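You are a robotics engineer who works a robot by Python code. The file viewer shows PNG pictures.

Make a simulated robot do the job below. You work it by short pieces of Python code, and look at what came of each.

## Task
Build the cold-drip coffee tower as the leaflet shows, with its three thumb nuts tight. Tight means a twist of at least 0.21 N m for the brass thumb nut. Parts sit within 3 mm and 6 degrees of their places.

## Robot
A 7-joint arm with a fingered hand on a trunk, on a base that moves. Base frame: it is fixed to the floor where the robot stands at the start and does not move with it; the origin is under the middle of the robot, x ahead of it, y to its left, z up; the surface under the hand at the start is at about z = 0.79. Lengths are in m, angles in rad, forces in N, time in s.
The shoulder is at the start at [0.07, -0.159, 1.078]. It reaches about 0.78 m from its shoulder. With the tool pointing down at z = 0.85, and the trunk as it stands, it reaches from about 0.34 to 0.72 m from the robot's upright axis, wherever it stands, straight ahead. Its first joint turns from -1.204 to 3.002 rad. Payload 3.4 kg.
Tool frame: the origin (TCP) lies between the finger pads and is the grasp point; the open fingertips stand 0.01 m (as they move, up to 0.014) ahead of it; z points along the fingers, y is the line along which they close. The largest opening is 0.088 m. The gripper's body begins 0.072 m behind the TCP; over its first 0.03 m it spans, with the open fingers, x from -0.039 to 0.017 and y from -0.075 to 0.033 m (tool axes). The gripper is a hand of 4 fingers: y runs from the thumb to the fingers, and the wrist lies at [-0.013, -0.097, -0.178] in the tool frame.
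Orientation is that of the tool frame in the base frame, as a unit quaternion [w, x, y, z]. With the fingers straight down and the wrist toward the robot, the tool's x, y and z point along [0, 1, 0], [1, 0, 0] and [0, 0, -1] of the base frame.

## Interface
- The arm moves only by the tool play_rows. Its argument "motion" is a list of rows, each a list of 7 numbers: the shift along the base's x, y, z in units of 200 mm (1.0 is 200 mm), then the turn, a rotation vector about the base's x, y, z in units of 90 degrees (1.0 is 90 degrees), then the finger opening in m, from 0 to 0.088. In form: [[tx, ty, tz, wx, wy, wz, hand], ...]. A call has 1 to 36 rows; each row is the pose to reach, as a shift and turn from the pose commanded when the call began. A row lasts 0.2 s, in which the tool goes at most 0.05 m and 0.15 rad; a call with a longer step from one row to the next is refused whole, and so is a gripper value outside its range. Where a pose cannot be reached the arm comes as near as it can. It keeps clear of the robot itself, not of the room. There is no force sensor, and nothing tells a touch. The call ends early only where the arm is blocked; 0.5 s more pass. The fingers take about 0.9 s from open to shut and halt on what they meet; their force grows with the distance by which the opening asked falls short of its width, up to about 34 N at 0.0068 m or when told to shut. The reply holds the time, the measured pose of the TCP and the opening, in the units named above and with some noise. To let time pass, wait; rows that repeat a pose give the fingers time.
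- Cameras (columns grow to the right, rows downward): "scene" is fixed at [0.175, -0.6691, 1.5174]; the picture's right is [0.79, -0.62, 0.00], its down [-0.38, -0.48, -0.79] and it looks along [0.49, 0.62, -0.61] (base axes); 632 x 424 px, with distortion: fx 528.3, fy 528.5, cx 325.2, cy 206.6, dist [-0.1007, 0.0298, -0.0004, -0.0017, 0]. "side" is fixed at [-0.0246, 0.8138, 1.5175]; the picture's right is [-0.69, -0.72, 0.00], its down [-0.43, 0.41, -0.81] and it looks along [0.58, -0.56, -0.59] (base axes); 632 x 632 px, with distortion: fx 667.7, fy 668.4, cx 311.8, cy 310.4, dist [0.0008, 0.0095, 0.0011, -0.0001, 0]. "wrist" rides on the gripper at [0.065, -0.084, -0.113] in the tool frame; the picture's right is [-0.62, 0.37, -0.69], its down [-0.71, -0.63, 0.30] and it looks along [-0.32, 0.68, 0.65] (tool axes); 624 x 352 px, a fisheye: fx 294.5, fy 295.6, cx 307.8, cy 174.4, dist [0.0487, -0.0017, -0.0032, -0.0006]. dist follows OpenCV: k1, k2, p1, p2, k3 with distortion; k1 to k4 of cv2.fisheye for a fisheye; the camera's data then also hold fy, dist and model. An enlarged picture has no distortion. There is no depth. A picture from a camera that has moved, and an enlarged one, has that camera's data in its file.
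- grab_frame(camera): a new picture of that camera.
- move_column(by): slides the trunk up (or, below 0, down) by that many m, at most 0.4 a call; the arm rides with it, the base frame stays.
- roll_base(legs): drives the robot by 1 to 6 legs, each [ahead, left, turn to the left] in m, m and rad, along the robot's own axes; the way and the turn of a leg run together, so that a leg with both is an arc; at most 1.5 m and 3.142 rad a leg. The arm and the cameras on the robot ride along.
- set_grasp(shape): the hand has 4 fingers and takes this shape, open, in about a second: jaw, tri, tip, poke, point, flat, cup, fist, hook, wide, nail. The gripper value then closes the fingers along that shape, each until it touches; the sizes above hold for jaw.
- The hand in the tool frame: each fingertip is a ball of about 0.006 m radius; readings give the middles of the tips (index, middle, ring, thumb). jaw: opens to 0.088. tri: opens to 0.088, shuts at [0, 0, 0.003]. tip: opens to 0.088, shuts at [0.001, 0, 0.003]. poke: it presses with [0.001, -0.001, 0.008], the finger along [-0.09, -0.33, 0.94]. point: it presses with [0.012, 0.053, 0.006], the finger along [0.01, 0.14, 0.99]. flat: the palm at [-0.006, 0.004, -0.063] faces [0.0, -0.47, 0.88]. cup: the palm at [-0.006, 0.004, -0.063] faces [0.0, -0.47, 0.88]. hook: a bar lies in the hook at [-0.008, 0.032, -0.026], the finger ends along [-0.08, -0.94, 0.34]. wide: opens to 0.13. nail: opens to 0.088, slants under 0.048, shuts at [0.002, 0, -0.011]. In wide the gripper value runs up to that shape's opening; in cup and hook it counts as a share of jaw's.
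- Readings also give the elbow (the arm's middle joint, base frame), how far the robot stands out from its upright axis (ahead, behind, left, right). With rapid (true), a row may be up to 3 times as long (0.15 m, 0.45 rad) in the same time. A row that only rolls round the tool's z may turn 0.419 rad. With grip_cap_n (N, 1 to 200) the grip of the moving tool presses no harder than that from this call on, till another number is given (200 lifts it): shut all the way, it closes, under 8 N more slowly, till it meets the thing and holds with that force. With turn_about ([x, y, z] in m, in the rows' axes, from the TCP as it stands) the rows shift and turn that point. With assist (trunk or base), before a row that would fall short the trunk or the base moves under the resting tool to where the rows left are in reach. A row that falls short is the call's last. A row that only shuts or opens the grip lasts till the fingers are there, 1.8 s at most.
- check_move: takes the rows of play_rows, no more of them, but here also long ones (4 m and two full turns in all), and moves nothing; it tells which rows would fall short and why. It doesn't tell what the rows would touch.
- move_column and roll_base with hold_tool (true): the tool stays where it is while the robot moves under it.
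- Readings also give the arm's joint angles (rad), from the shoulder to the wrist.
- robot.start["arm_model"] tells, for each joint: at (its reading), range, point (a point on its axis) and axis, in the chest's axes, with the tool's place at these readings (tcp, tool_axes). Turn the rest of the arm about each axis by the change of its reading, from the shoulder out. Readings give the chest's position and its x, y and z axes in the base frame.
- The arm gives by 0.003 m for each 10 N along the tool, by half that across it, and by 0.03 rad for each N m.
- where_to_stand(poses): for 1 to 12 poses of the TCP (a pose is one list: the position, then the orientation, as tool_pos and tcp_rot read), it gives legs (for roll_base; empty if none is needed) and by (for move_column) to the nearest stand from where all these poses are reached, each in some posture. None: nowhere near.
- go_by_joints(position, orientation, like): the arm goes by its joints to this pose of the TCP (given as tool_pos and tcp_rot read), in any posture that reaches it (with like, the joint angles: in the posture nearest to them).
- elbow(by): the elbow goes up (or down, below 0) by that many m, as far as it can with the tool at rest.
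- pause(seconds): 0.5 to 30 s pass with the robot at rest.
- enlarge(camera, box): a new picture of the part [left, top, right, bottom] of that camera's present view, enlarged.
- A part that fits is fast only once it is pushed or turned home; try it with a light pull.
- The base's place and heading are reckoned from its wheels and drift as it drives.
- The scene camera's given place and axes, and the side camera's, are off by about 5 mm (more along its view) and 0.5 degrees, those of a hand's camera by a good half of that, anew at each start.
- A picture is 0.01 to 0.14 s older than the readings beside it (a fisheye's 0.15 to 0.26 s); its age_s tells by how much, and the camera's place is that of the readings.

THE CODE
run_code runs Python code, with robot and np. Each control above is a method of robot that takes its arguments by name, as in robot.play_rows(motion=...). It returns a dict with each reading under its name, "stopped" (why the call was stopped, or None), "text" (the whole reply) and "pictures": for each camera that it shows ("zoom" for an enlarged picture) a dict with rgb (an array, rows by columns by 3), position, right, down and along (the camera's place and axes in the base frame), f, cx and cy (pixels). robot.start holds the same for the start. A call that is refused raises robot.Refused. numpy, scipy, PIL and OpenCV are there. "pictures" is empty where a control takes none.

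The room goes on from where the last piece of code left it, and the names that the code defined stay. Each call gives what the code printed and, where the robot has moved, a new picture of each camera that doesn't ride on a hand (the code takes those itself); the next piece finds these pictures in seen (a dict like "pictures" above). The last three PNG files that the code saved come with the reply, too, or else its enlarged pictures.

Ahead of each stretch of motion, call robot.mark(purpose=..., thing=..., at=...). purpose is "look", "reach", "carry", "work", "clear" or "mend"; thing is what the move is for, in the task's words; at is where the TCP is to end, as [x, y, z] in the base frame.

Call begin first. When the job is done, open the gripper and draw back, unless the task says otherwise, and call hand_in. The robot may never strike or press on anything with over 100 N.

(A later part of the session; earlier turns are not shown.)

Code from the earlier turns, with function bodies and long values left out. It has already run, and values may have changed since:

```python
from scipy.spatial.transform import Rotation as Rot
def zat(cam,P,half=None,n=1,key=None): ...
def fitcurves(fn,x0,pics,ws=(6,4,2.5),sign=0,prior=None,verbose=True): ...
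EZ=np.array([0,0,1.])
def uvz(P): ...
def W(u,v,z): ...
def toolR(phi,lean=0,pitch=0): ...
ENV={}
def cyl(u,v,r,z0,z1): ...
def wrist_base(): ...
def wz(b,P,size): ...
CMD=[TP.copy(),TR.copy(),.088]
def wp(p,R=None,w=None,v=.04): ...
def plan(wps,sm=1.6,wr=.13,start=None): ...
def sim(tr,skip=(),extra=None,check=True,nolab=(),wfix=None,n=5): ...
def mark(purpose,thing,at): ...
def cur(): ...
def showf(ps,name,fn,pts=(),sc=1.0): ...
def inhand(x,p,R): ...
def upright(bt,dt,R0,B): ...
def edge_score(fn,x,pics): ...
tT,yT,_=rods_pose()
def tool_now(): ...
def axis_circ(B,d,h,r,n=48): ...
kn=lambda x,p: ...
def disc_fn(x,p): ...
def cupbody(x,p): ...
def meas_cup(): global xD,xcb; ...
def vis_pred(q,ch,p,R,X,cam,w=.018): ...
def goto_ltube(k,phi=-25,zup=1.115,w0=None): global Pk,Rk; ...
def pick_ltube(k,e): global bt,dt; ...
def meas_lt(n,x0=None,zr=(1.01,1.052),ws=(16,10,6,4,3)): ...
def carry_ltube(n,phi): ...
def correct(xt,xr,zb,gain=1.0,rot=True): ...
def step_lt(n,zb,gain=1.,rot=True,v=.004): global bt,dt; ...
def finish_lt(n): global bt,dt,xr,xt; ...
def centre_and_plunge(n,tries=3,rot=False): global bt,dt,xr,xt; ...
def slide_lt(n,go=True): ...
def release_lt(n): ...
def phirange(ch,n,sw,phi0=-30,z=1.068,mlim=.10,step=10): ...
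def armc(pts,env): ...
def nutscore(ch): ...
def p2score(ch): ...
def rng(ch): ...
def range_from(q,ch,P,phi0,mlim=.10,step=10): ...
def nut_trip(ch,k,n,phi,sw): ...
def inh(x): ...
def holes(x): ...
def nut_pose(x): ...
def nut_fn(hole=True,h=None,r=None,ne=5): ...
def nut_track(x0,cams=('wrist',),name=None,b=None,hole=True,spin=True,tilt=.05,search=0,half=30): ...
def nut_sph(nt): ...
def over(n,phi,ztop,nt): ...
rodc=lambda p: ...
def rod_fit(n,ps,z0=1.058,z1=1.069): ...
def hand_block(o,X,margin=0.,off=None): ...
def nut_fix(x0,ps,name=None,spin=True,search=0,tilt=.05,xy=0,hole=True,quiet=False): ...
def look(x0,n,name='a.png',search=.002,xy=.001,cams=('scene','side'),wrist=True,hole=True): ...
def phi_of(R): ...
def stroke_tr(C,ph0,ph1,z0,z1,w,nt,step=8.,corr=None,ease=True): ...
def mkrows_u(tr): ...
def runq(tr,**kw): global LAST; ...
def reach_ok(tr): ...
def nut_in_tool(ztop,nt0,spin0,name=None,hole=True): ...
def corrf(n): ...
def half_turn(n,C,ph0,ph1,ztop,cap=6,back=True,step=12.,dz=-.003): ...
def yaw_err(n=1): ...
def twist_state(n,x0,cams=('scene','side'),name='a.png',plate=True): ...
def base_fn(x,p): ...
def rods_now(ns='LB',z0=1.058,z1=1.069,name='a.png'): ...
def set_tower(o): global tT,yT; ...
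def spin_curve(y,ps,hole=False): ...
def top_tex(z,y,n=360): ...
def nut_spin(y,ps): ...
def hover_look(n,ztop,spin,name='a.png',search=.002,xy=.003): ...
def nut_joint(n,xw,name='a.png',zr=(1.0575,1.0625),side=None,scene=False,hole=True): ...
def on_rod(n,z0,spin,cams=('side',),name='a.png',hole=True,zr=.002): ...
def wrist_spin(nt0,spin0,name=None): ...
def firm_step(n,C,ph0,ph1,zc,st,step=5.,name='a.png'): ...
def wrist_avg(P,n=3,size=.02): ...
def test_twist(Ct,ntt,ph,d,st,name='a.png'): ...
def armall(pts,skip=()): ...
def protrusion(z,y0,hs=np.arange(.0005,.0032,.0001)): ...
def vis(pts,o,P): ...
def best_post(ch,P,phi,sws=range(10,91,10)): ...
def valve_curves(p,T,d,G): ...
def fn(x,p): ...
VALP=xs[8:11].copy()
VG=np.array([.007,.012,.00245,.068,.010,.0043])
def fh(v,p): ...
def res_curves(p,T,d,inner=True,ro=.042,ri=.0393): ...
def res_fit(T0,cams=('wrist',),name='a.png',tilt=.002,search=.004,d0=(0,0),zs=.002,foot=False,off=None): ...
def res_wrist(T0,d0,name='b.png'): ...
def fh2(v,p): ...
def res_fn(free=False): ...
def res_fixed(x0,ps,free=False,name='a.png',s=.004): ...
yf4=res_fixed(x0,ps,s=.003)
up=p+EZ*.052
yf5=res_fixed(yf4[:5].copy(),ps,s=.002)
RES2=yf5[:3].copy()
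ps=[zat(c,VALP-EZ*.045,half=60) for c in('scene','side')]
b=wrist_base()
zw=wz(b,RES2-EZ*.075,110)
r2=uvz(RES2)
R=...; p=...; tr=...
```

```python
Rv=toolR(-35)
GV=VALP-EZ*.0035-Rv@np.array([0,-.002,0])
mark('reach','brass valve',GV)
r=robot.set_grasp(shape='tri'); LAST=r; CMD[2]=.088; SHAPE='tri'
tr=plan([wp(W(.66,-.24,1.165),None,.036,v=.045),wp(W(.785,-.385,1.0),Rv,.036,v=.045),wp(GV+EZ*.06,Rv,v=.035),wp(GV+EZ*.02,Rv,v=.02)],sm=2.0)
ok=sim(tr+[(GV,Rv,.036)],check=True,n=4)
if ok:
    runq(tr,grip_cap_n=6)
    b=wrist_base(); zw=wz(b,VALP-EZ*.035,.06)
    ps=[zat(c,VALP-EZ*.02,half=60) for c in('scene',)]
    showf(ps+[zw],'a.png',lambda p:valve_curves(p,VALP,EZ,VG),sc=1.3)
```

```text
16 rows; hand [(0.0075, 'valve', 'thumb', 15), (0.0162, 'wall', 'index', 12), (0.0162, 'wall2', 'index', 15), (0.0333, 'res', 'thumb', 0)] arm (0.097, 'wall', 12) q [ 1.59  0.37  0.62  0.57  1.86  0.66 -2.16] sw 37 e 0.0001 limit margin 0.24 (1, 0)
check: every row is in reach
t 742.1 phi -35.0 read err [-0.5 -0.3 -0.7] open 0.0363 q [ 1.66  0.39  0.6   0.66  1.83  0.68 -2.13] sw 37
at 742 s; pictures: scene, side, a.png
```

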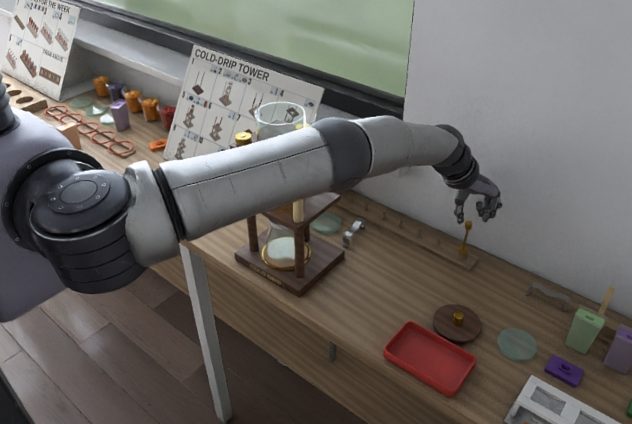

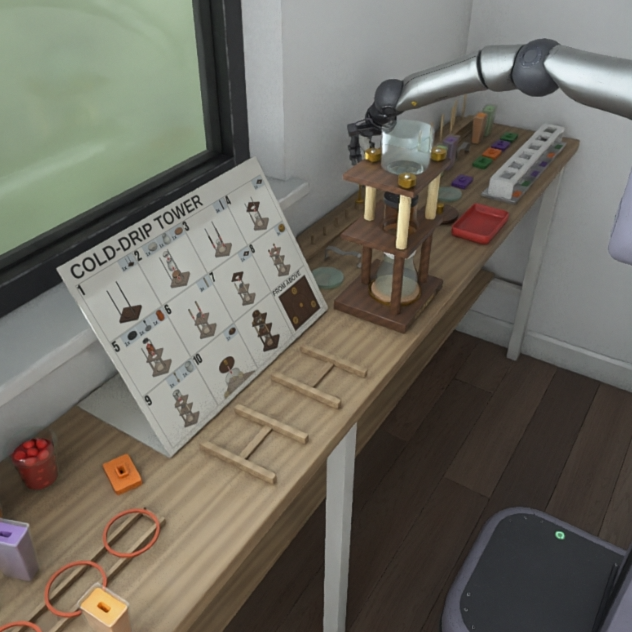

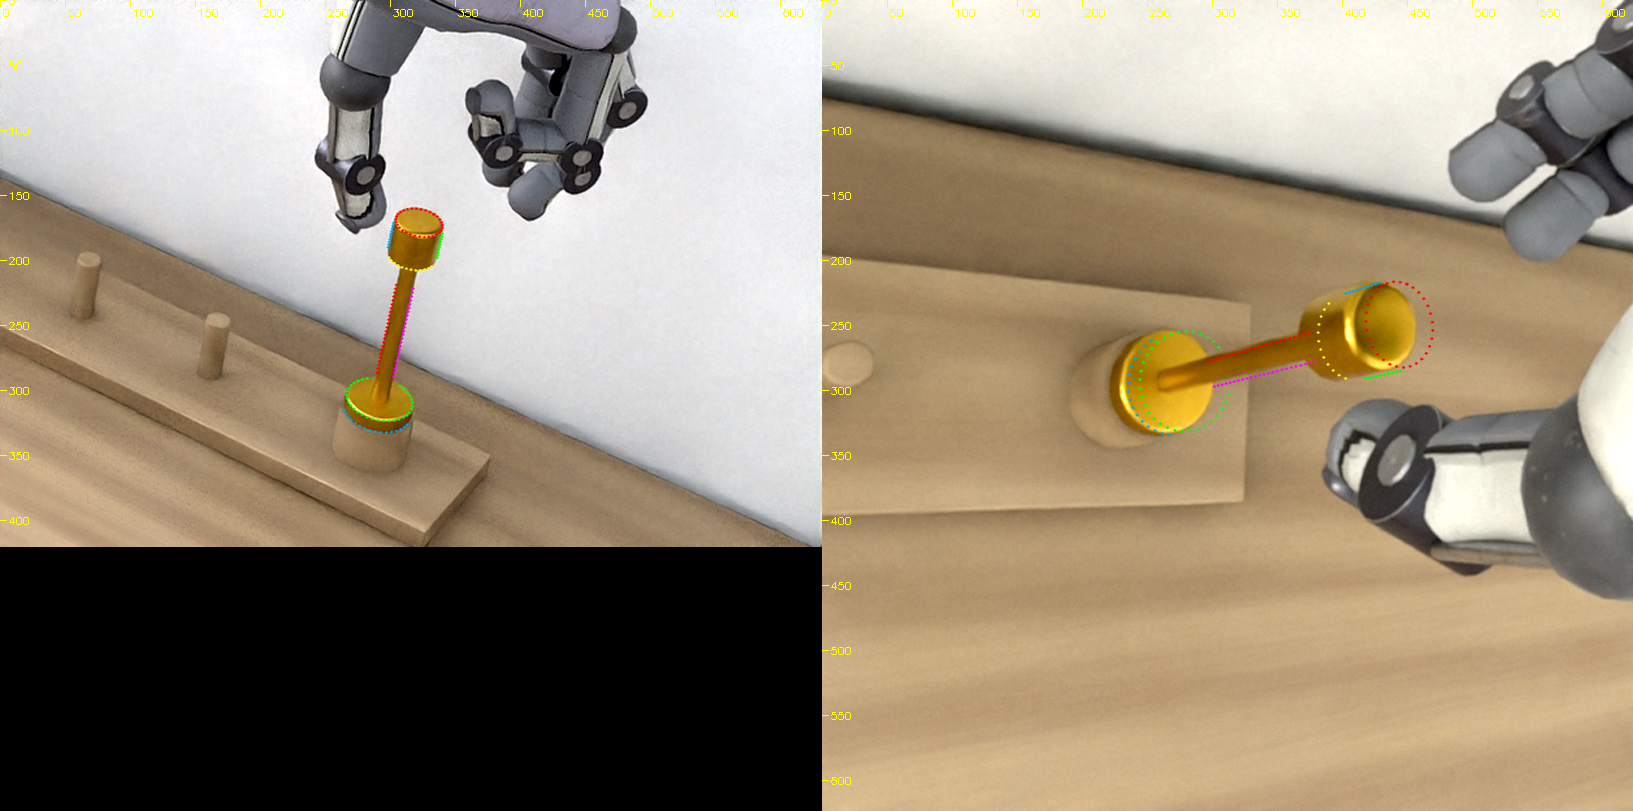

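```python
g=np.arange(-.006,.0061,.001)
fnv=lambda x,p:valve_curves(p,x[:3],EZ,VG)
best=max((edge_score(fnv,VALP+[a,b_,0],[zw]),a,b_) for a in g for b_ in g); print(best)
x0=VALP+[best[1],best[2],0]
pt,Rt=tool_now()
for wz_ in (1e4,1e3,1):
    xv=fitcurves(fnv,x0,[zw],ws=(6,4,3,2),prior=lambda y:np.array([(y[2]-VALP[2])*wz_]))
    print('world diff',np.round(uvz(xv-VALP)*1e3,1),'in tool',np.round((xv-pt)@Rt*1e3,1))
print(np.round(uvz(pt-cur()[0])*1e3,1), np.degrees(Rot.from_matrix(Rt@cur()[1].T).as_rotvec()))
print(LAST.keys()); print(LAST['text'][:900])
tips=np.array(LAST['fingertips']) if 'fingertips' in LAST else None
showf([zw],'a.png',lambda p:fnv(xv,p),sc=1.5)
```

```text
(np.float64(9.009281593138303), np.float64(-0.001), np.float64(0.003000000000000001))
fit [ 0.889  -0.2169  0.8865] med 0.26 n 159
world diff [-0.3  3.8  0. ] in tool [ 2.  -3.8 15.9]
fit [ 0.889  -0.2169  0.8866] med 0.26 n 159
world diff [-0.3  3.9  0.1] in tool [ 2.  -3.8 15.8]
fit [ 0.889  -0.2168  0.8866] med 0.26 n 159
world diff [-0.3  3.9  0.2] in tool [ 2.1 -3.9 15.7]
[ 0.   1.1 -0.6] [-0.0239  0.1482  0.0161]
dict_keys(['stopped', 'text', 'time', 'tool_pos', 'tcp_rot', 'opening', 'shape', 'fingertips', 'joint angles', 'elbow', "joints allow a turn about the tool's z of", 'trunk travel left (down, up)', 'robot x, y, heading', 'stands out', 'chest position', 'chest axes', 'pictures'])
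time: 742.1
tool_pos: [0.8896, -0.2242, 0.901]
tcp_rot: [0.0, 0.83, 0.557, -0.002]
opening: 0.0363
shape: tri
fingertips: [[0.0069, 0.0247, 0.0031], [-0.0074, 0.0246, 0.0031], [-0.0213, -0.0062, -0.0477], [-0.0005, -0.025, 0.0029]]
joint angles: [1.663, 0.391, 0.602, 0.656, 1.829, 0.682, -2.126]
elbow: [0.5223, -0.2424, 1.1846]
joints allow a turn about the tool's z of: [0.349, -0.524]
trunk travel left (down, up): [-0.806, 0.034]
robot x, y, heading: [0.1437, -0.0731, 0.226]
stands out: [0.742, 0.256, 0.25, 0.357]
chest position: [0.1428, -0.0743, 1.1828]
chest axes: [[0.9754, 0.2203, -0.0012], [-0.2203, 0.9754, 0.0012], [0.0014, -0.0009, 1.0]]
at 742 s; pictures: a.png
```

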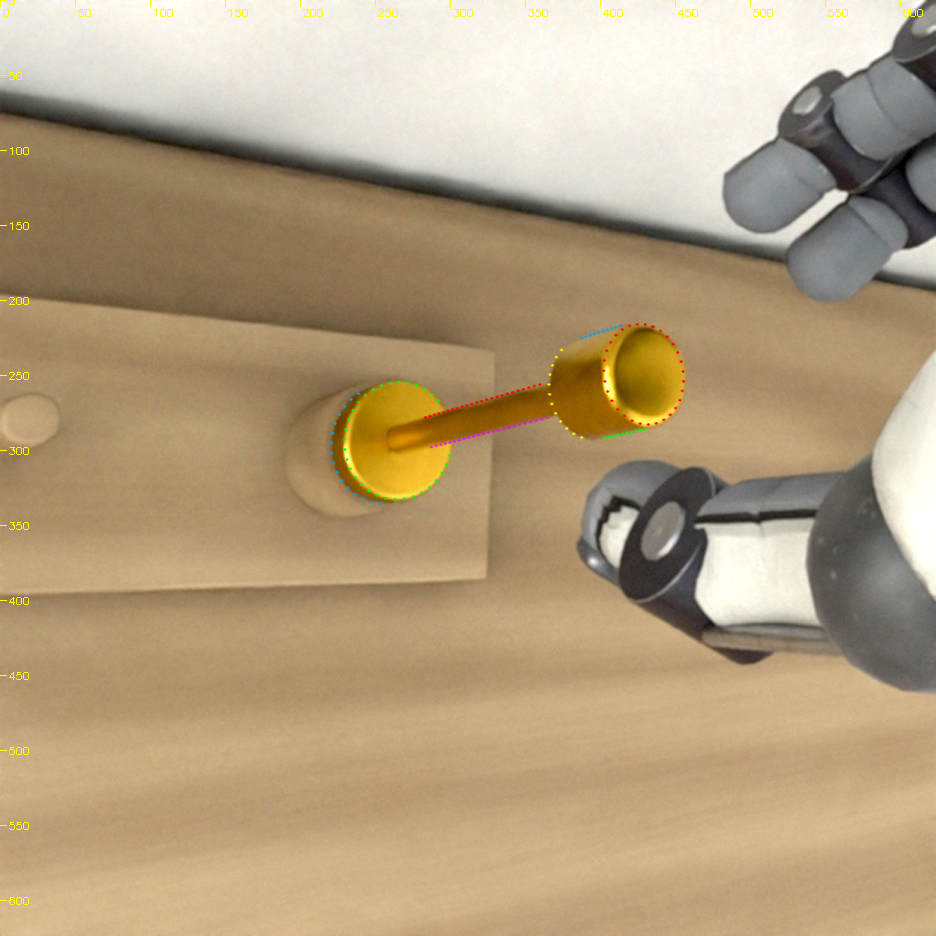

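```python
p,R=cur()
d=R@np.array([.0020,-.0023,.0191])
tr=[(p+np.r_[d[:2]*.8,d[2]*.35],R,.036),(p+np.r_[d[:2],d[2]*.75],R,.030),(p+d,R,.026)]
runq(tr,grip_cap_n=6)
b=wrist_base(); zw=wz(b,VALP-EZ*.035,.06)
pt,Rt=tool_now()
best=max((edge_score(fnv,VALP+[a,b_,0],[zw]),a,b_) for a in g for b_ in g)
xv=fitcurves(fnv,VALP+[best[1],best[2],0],[zw],ws=(6,4,3,2),prior=lambda y:np.array([(y[2]-VALP[2])*1e3]))
print('world diff',np.round(uvz(xv-VALP)*1e3,1),'in tool',np.round((xv-pt)@Rt*1e3,1))
ps=[zat('scene',VALP-EZ*.02,half=52)]
showf(ps+[zw],'a.png',lambda p:fnv(xv if p['cam']=='wrist' else VALP,p),sc=1.3)
```

```text
t 743.3 phi -35.0 read err [ 0.2  2.  -0.3] open 0.0256 q [ 1.61  0.37  0.6   0.62  1.82  0.66 -2.11] sw 37
fit [ 0.8893 -0.2171  0.8853] med 0.26 n 160
world diff [-0.1  3.5 -1.2] in tool [ 0.2 -1.  -2.6]
at 743 s; pictures: scene, side, a.png
```

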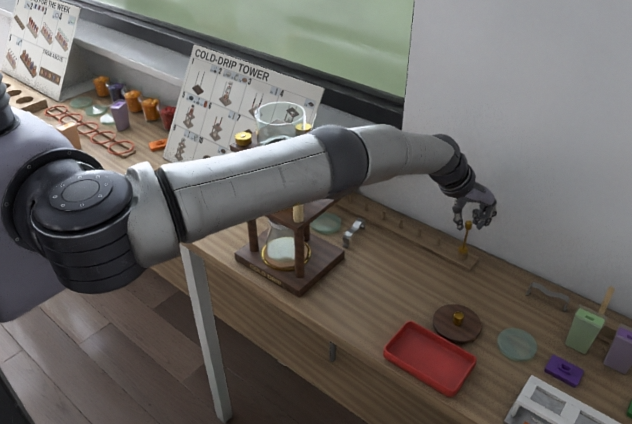

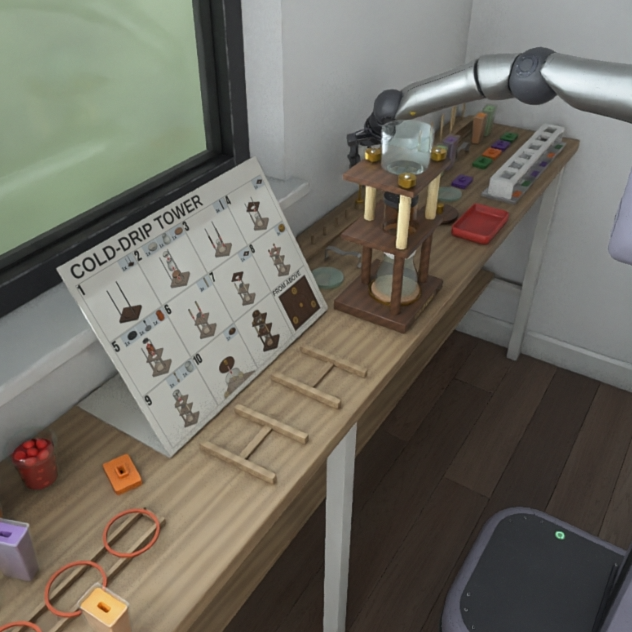

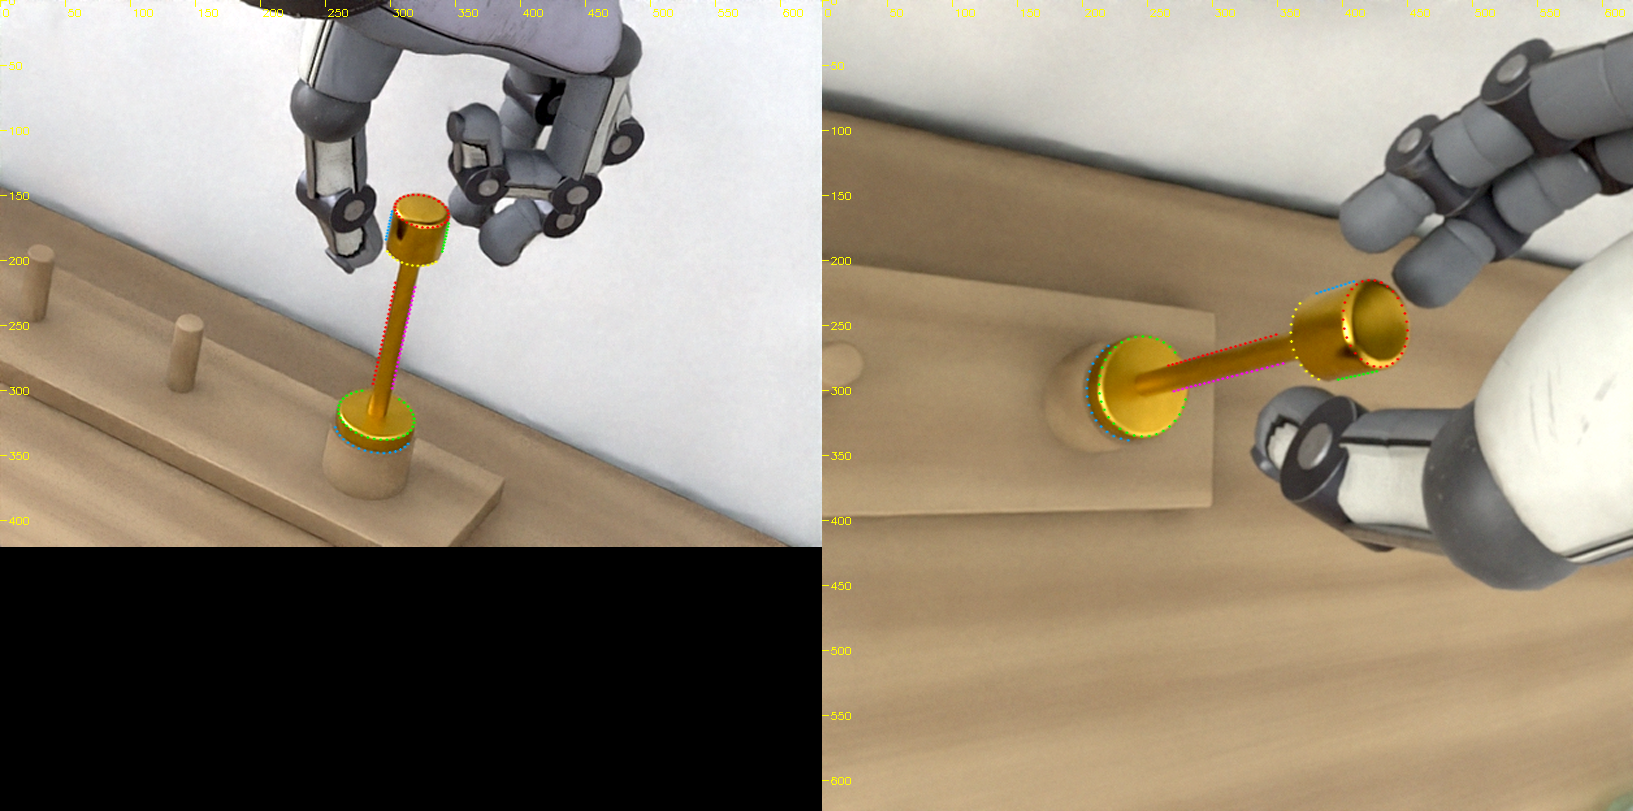

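```python
p,R=cur()
runq([(p,R,0.0)],grip_cap_n=6)
print(LAST['fingertips'])
def vfn(x,p):
    d=np.r_[x[3:5],1.]; d/=np.linalg.norm(d); return valve_curves(p,x[:3],d,VG)
b=wrist_base(); zw=wz(b,VALP-EZ*.035,.06); pt,Rt=tool_now()
ps=[zat('scene',VALP-EZ*.02,half=52)]
x1=fitcurves(vfn,np.r_[xv,0,0],[zw],ws=(6,4,3,2),prior=lambda y:np.array([(y[2]-xv[2])*1e3]))
bt,dt=inhand(x1,pt,Rt); print(np.round(bt*1e3,1),np.round(np.degrees(dt[:2]),1))
showf(ps+[zw],'a.png',lambda p:vfn(x1 if p['cam']=='wrist' else np.r_[VALP,0,0],p),sc=1.3)
```

```text
t 744.8 phi -35.0 read err [ 0.2  1.8 -0.5] open 0.0092 q [ 1.61  0.37  0.6   0.62  1.82  0.66 -2.11] sw 37
[[0.0083, 0.012, 0.0038], [-0.0072, 0.0091, 0.0029], [-0.0213, -0.0061, -0.0487], [0.0006, -0.0079, 0.0022]]
fit [ 0.8917 -0.218   0.8855  0.0305 -0.0107] med 0.29 n 152
[ 0.4  1.4 -3.1] [-0.   1.7]
at 745 s; pictures: scene, side, a.png
```

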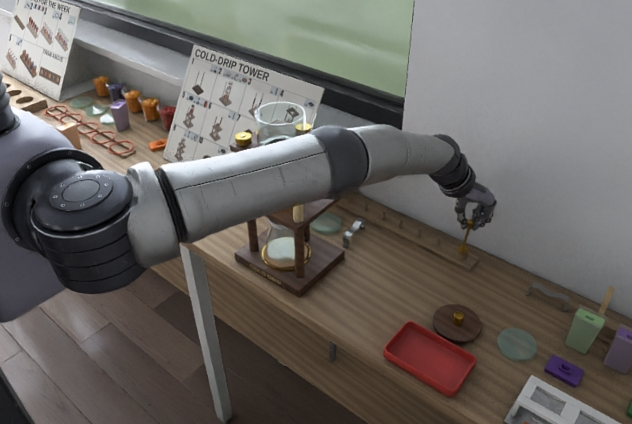

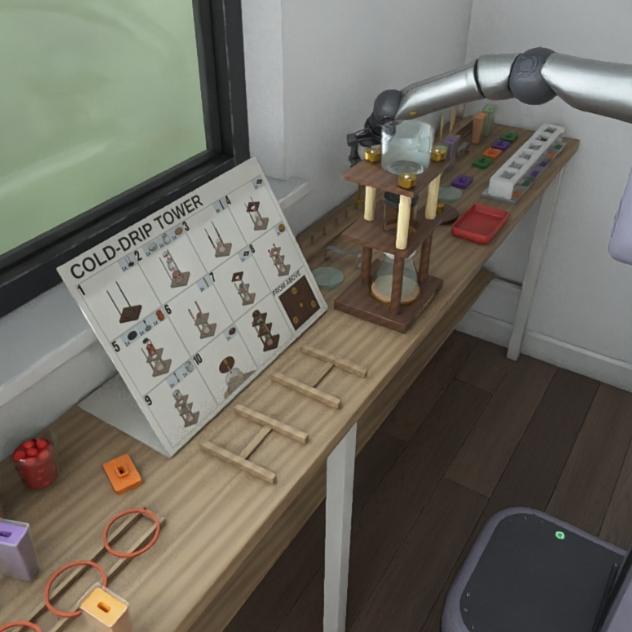

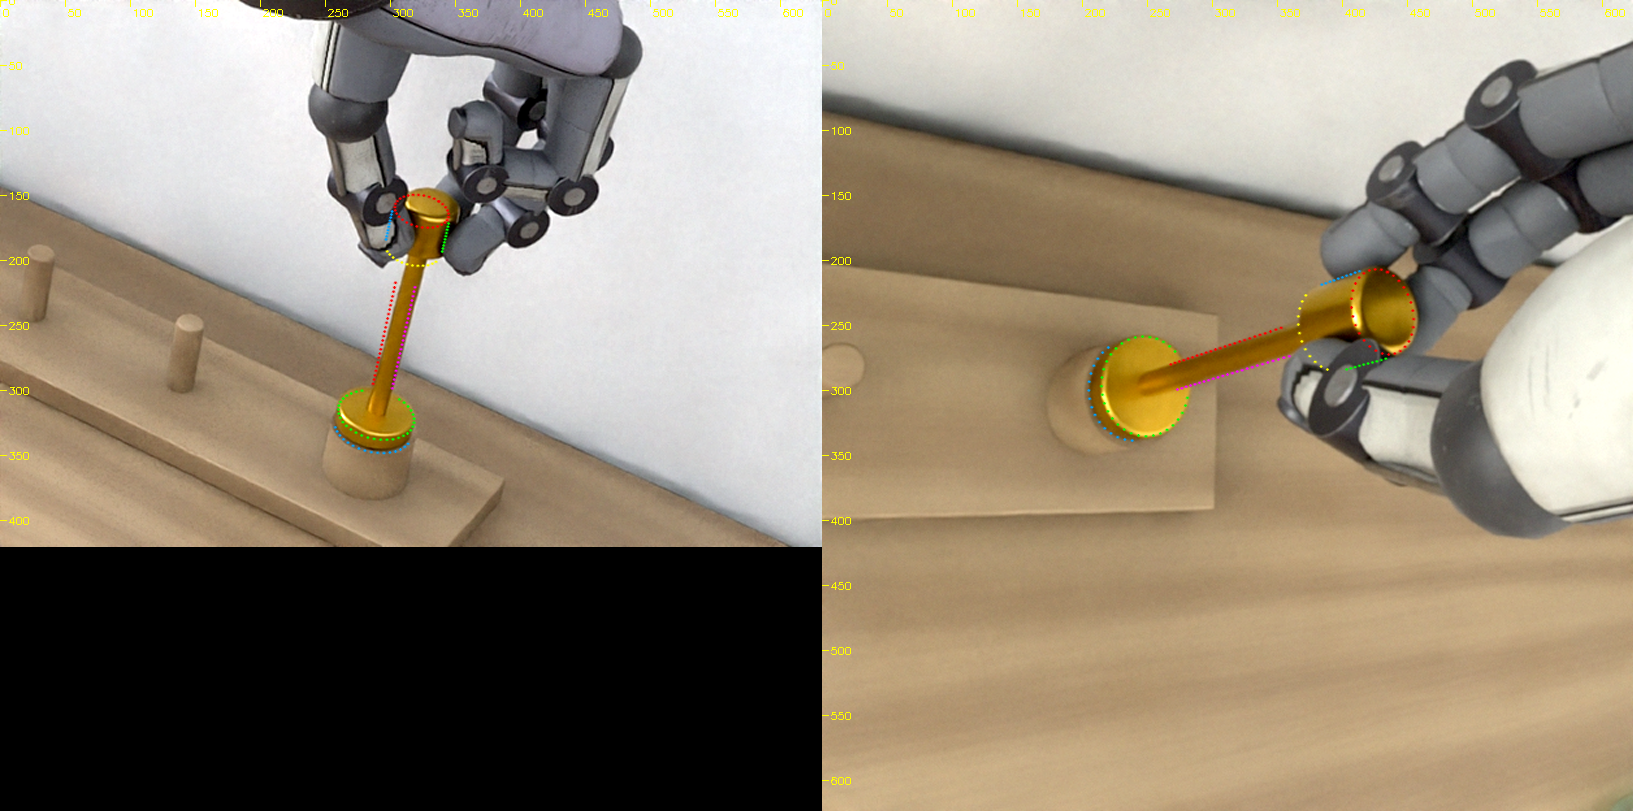

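```python
p,R=cur()
mark('carry','brass valve',RES2+EZ*(-.011))
dy=R@np.array([0,-.0015,0])
tr=[(p+dy*.6+EZ*.003,R,0.),(p+dy+EZ*.010,R,0.),(p+dy+EZ*.020,R,0.),(p+dy+EZ*.034,R,0.),(p+dy+EZ*.05,R,0.)]
runq(tr,grip_cap_n=6)
print(LAST['fingertips'])
pt,Rt=tool_now(); T=pt+Rt@bt; d=Rt@dt
b=wrist_base(); zw=wz(b,T-EZ*.04,.065)
ps=[zat('scene',T-EZ*.04,half=60)]
gt=np.radians(np.arange(-8,8.1,1))
def vgrid(x0,pics,gt=gt):
    d0=np.r_[x0[3:5],1.]; d0/=np.linalg.norm(d0); C=x0[:3]-d0*.006; best=[]
    for i in gt:
        for j in gt:
            d=np.r_[x0[3:5]+[i,j],1.]; d/=np.linalg.norm(d); x=np.r_[C+d*.006,d[:2]/d[2]]; best.append((edge_score(vfn,x,pics),tuple(x)))
    return np.array(max(best)[1])
x0=vgrid(np.r_[T,d[:2]/d[2]],[zw])
x1=fitcurves(vfn,x0,[zw],ws=(6,4,3,2),prior=lambda y:np.array([(y[2]-T[2])*1e3]))
bt2,dt2=inhand(x1,pt,Rt); print(np.round(bt2*1e3,1),np.round(np.degrees(dt2[:2]),1))
showf(ps+[zw],'a.png',lambda p:vfn(x1,p) if p['cam']=='wrist' else [],sc=1.3)
```

```text
t 746.5 phi -35.1 read err [0.1 2.2 1.1] open 0.0081 q [ 1.77  0.42  0.6   0.76  1.8   0.72 -2.09] sw 38
[[0.007, 0.0112, 0.0027], [-0.0075, 0.0083, 0.003], [-0.0202, -0.0034, -0.0549], [0.0005, -0.0087, 0.0017]]
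fit [ 0.8925 -0.2164  0.9387  0.0686  0.0231] med 0.48 n 150
[ 1.4  2.  -4.1] [2.6 3.1]
at 747 s; pictures: scene, side, a.png
```

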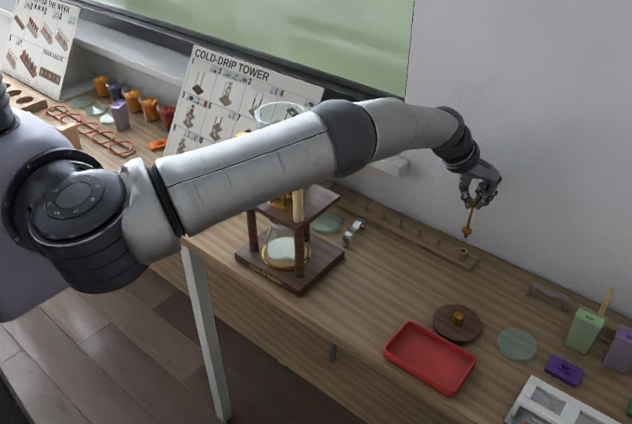

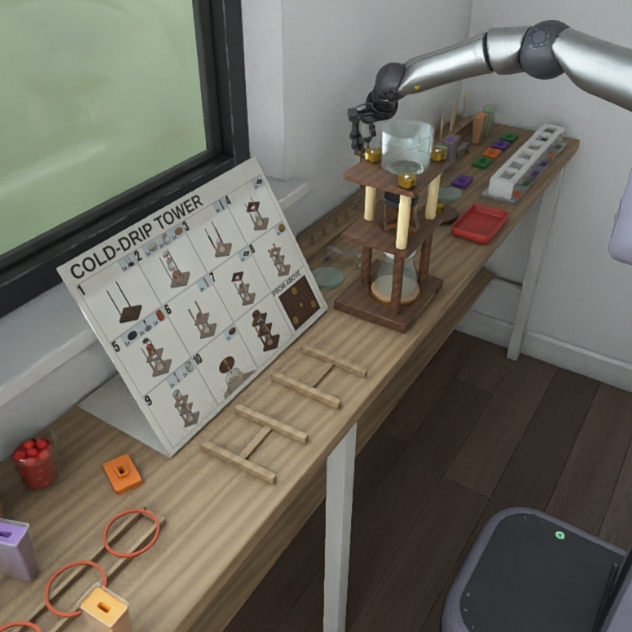

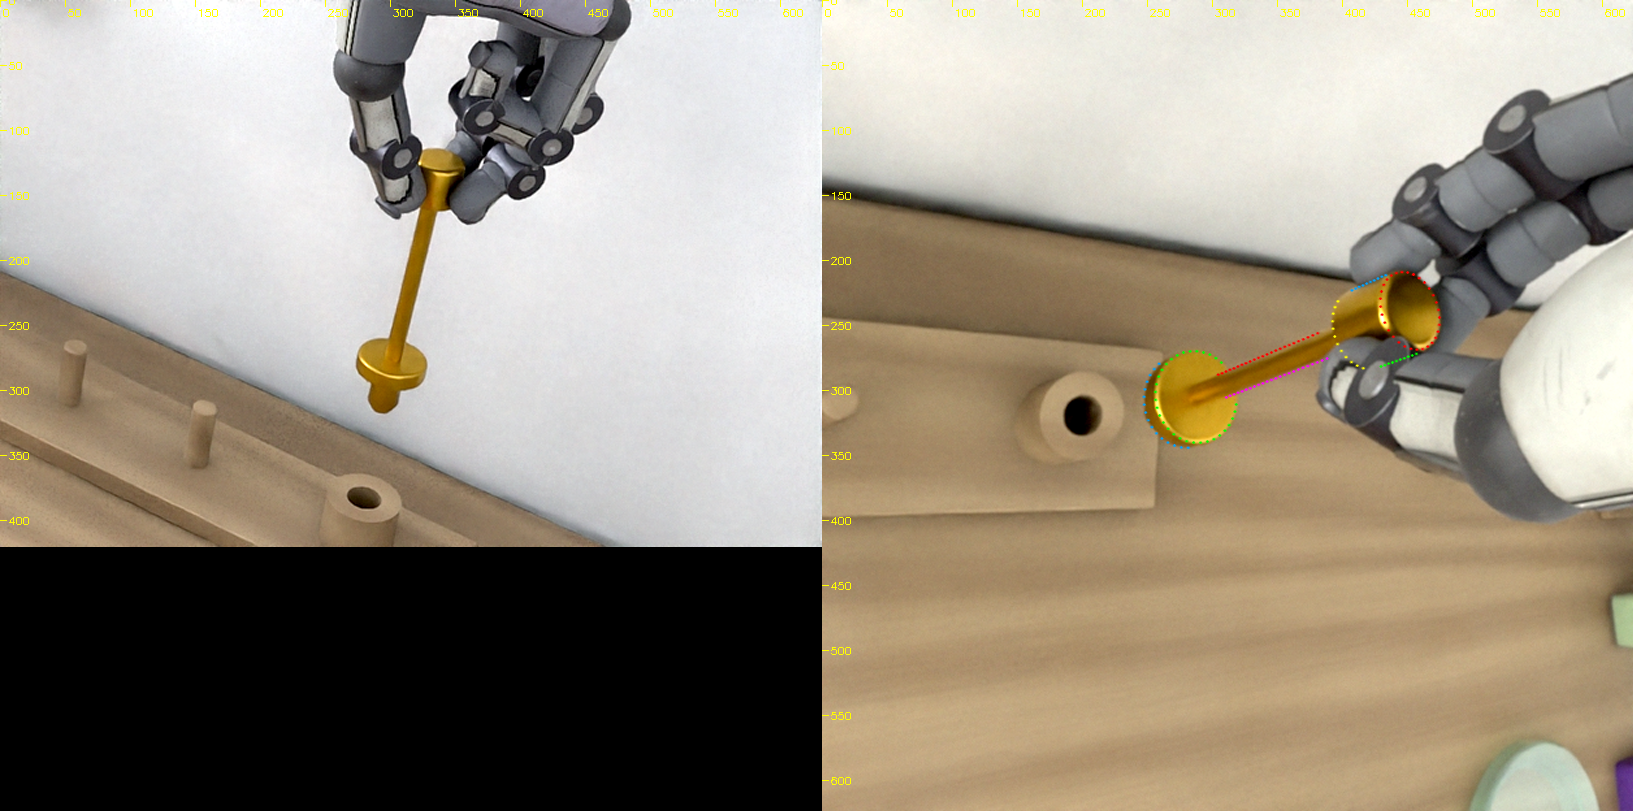

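```python
btv,dtv=bt2,dt2
LV=.087
ex=np.array([[*(btv-dtv*h),r_] for h,r_ in ((.02,.003),(.04,.003),(.06,.003),(.07,.0105),(.083,.0045))])
TH=RES2.copy(); TH[2]=1.0403+.022+LV
Ph,Rh=upright(btv,dtv,toolR(-38),TH)
print(uvz(Ph))
ENV['res']=cyl(r2[0],r2[1],.042,1.056,1.1212)
p,R=cur()
top=Ph.copy(); top[2]=1.228
wps=[wp(W(.79,-.385,1.03),None,0.,v=.035),wp(W(.70,-.27,1.20),Rh,0.,v=.04),wp(W(.63,-.19,1.232),Rh,v=.035),wp(top,Rh,v=.025)]
tr=plan(wps,sm=2.0); sim(tr,extra=ex,wfix=.012,check=False)
tr=plan(wps+[wp(Ph,Rh,v=.02)],sm=2.0); ok=sim(tr,extra=ex,wfix=.012,skip=('res',),check=True)
for p_,R_,w_ in tr[-12:]:
    tip=p_+R_@(btv-dtv*LV); print(np.round(uvz(tip-RES2)*1e3))
```

```text
[ 0.5865 -0.1391  1.145 ]
17 rows; hand [(-0.012, 'valve', 'held', 0), (0.0236, 'res', 'held', 16), (0.0241, 'wall', 'index', 0), (0.0369, 'wall2', 'index', 0), (0.0592, 'strip', 'held', 0)] arm (0.101, 'wall', 0) q [ 2.84  0.24  0.82  1.79  2.03  1.34 -1.41] sw 26 e 0.0001 limit margin 0.12 (1, 16)
21 rows; hand [(-0.0117, 'valve', 'held', 0), (0.0058, 'plate2', 'held', 20), (0.0244, 'wall', 'index', 0), (0.0349, 'nB', 'held', 20), (0.0375, 'wall2', 'index', 0)] arm (0.101, 'wall', 0) q [ 2.77  0.19  0.75  1.97  1.91  1.16 -1.19] sw 24 e 0.0001 limit margin 0.13 (1, 15)
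check: every row is in reach
[ 107. -124.   -4.]
[  87. -101.    8.]
[ 65. -76.  18.]
[ 45. -52.  25.]
[ 28. -33.  27.]
[ 12. -14.  25.]
[ 2. -3. 16.]
[ 0. -0.  0.]
[  0.  -0. -20.]
[  0.  -0. -40.]
[  0.  -0. -54.]
[  0.  -0. -59.]
at 747 s; pictures: scene, side
```

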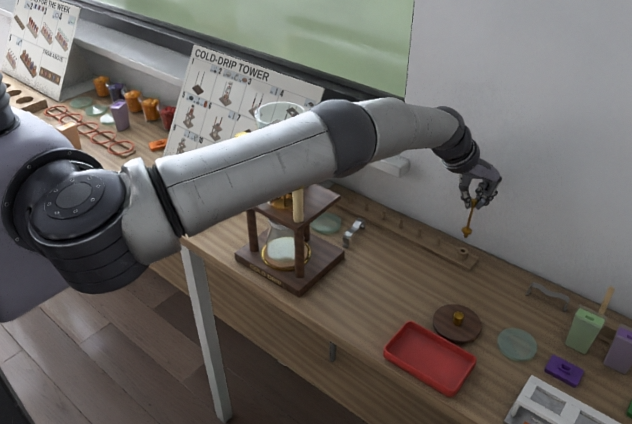

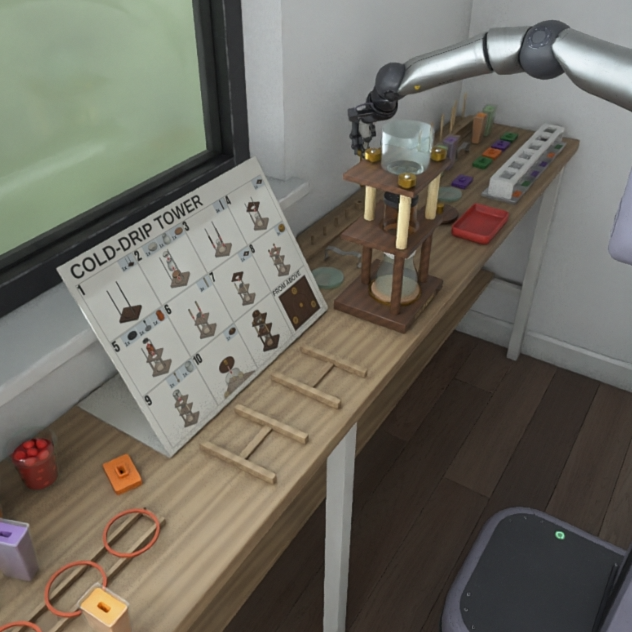

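```python
ENV.pop('valve'); ENV['holder']=cyl(.8203,-.41,.011,.79,.815)
runq(tr,grip_cap_n=6)
print(LAST['fingertips'])
pt,Rt=tool_now(); T=pt+Rt@btv; d=Rt@dtv
ps=[zat(c,W(*tT,1.10),half=62) for c in('scene','side')]
b=wrist_base(); zw=wz(b,T-EZ*.05,.07)
x0=np.r_[T,d[:2]/d[2]]
showf(ps+[zw],'a.png',lambda p:vfn(x0,p),sc=1.0)
showf(ps,'b.png',lambda p:[],sc=1.5)
```

```text
t 752.2 phi -37.8 read err [-0.4  1.8  1. ] open 0.008 q [ 2.66  0.29  0.87  1.96  1.8   1.3  -1.16] sw 34
[[0.007, 0.0112, 0.0027], [-0.0071, 0.0084, 0.0035], [-0.0202, -0.0034, -0.0549], [0.0005, -0.0087, 0.0017]]
at 752 s; pictures: scene, side, a.png, b.png
```

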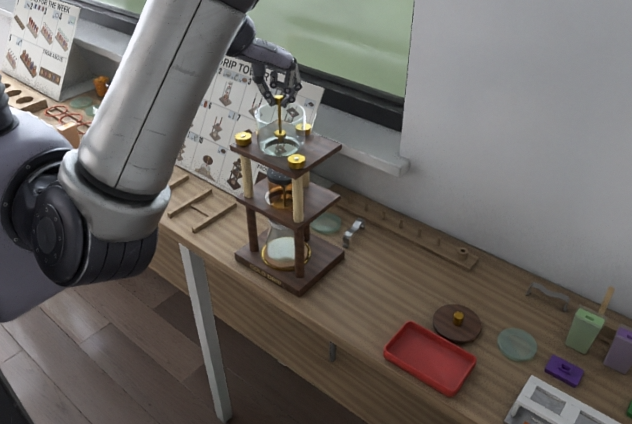

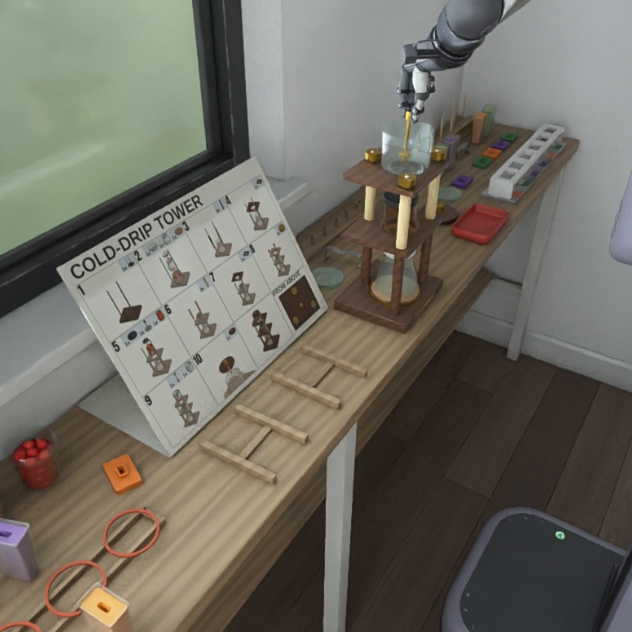

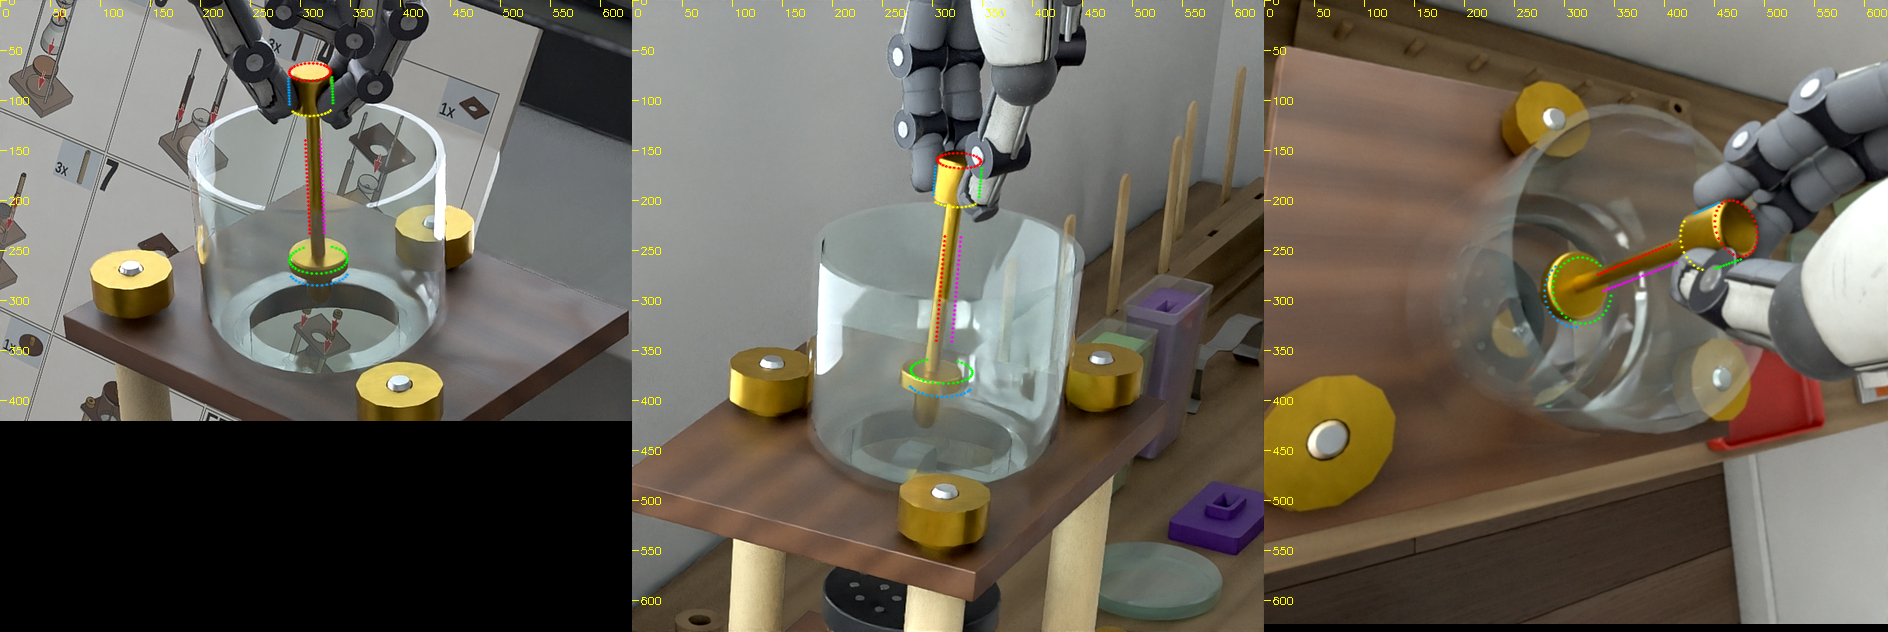

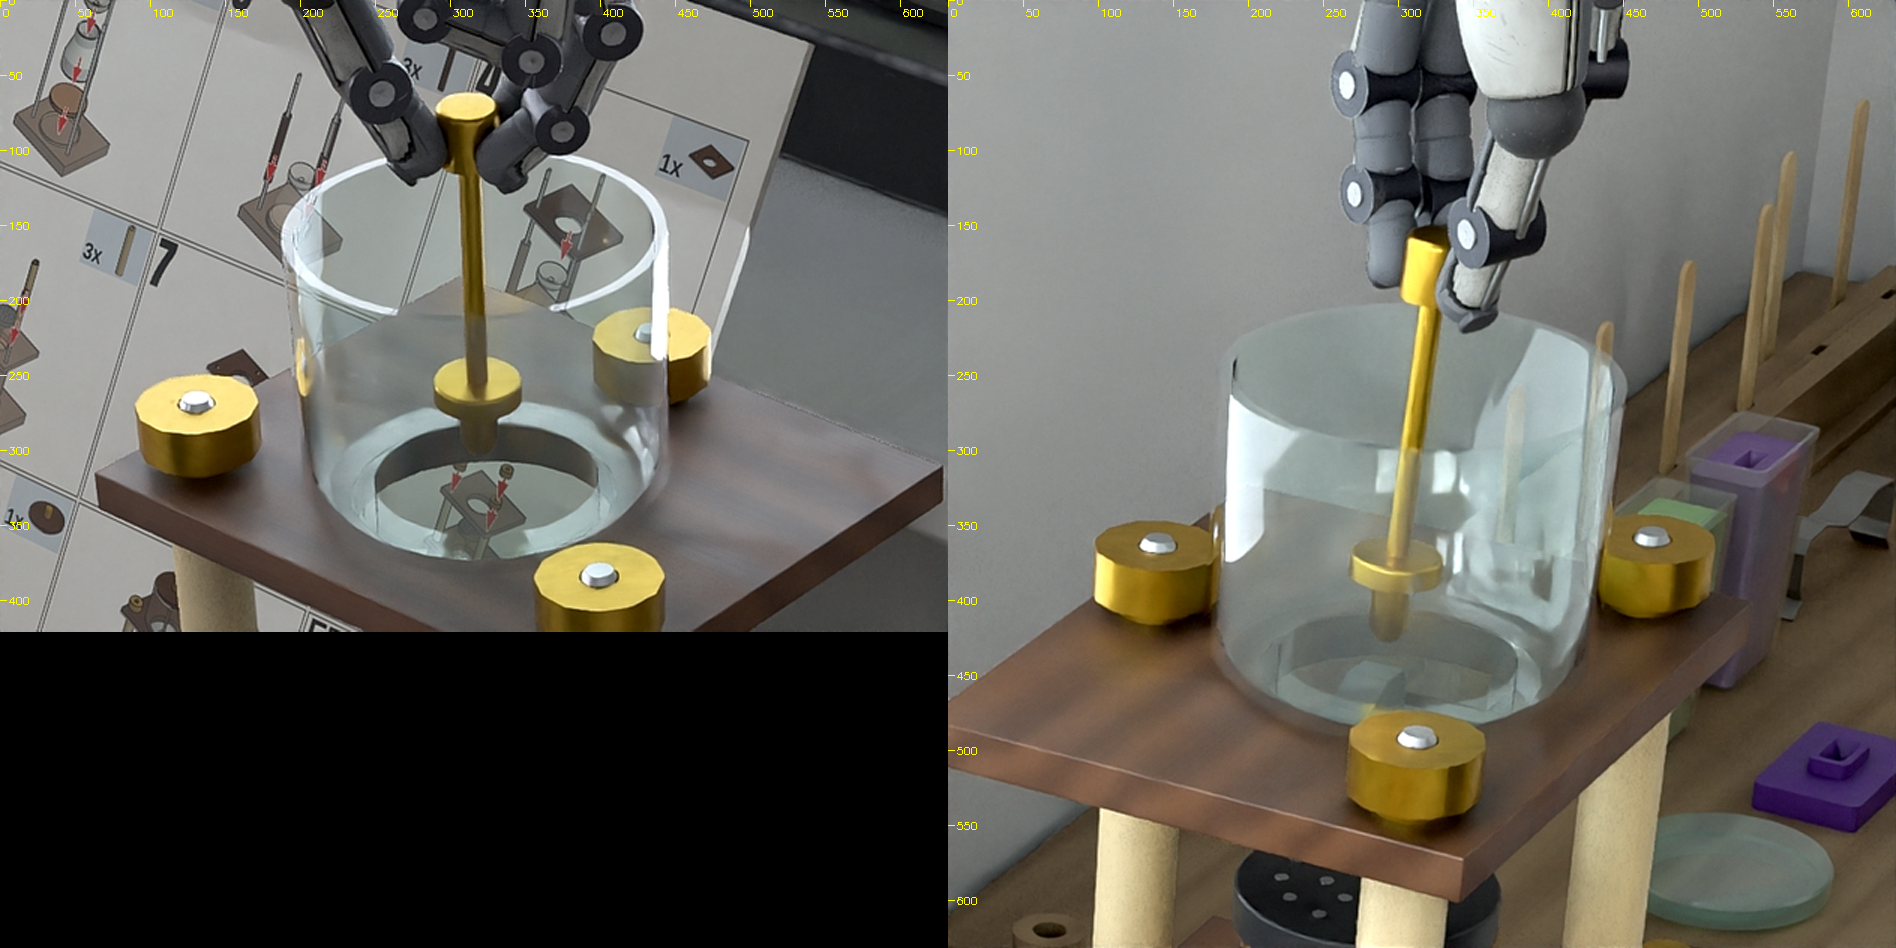

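```python
def vfit(x0,pics,name='a.png',sc=1.5,span=4):
    x=vgrid(x0,pics,np.radians(np.arange(-span,span+.1,.5)))
    g3=np.arange(-.002,.0021,.001)
    x=np.array(max((edge_score(vfn,x+[a,b_,c,0,0],pics),tuple(x+[a,b_,c,0,0])) for a in g3 for b_ in g3 for c in g3)[1])
    x=vgrid(x,pics,np.radians(np.arange(-2,2.1,.5)))
    y=fitcurves(vfn,x,pics,ws=(5,4,3,2))
    d=np.r_[y[3:5],1.]; d/=np.linalg.norm(d); tip=y[:3]-d*LV
    print('top',np.round(uvz(y[:3]),4),'top - axis',np.round(uvz(y[:3]-RES2)*1e3,1),'tilt',np.round(np.degrees(uvz(d)[:2]),2),'tip - axis',np.round(uvz(tip-RES2)*1e3,1))
    if name: showf(pics,name,lambda p:vfn(y,p)+[axis_circ(y[:3],d,-LV+.004,.0043,n=16),axis_circ(y[:3],d,-LV,.002,n=10)],sc=sc)
    return y
yv=vfit(x0,ps)
```

```text
fit [ 0.6037 -0.008   1.1506 -0.0262 -0.0567] med 0.49 n 309
top [ 0.5873 -0.1399  1.1506] top - axis [-1.4 -0.7 29.5] tilt [-2.17 -2.84] tip - axis [  1.9   3.6 -57.4]
at 752 s; pictures: a.png
```

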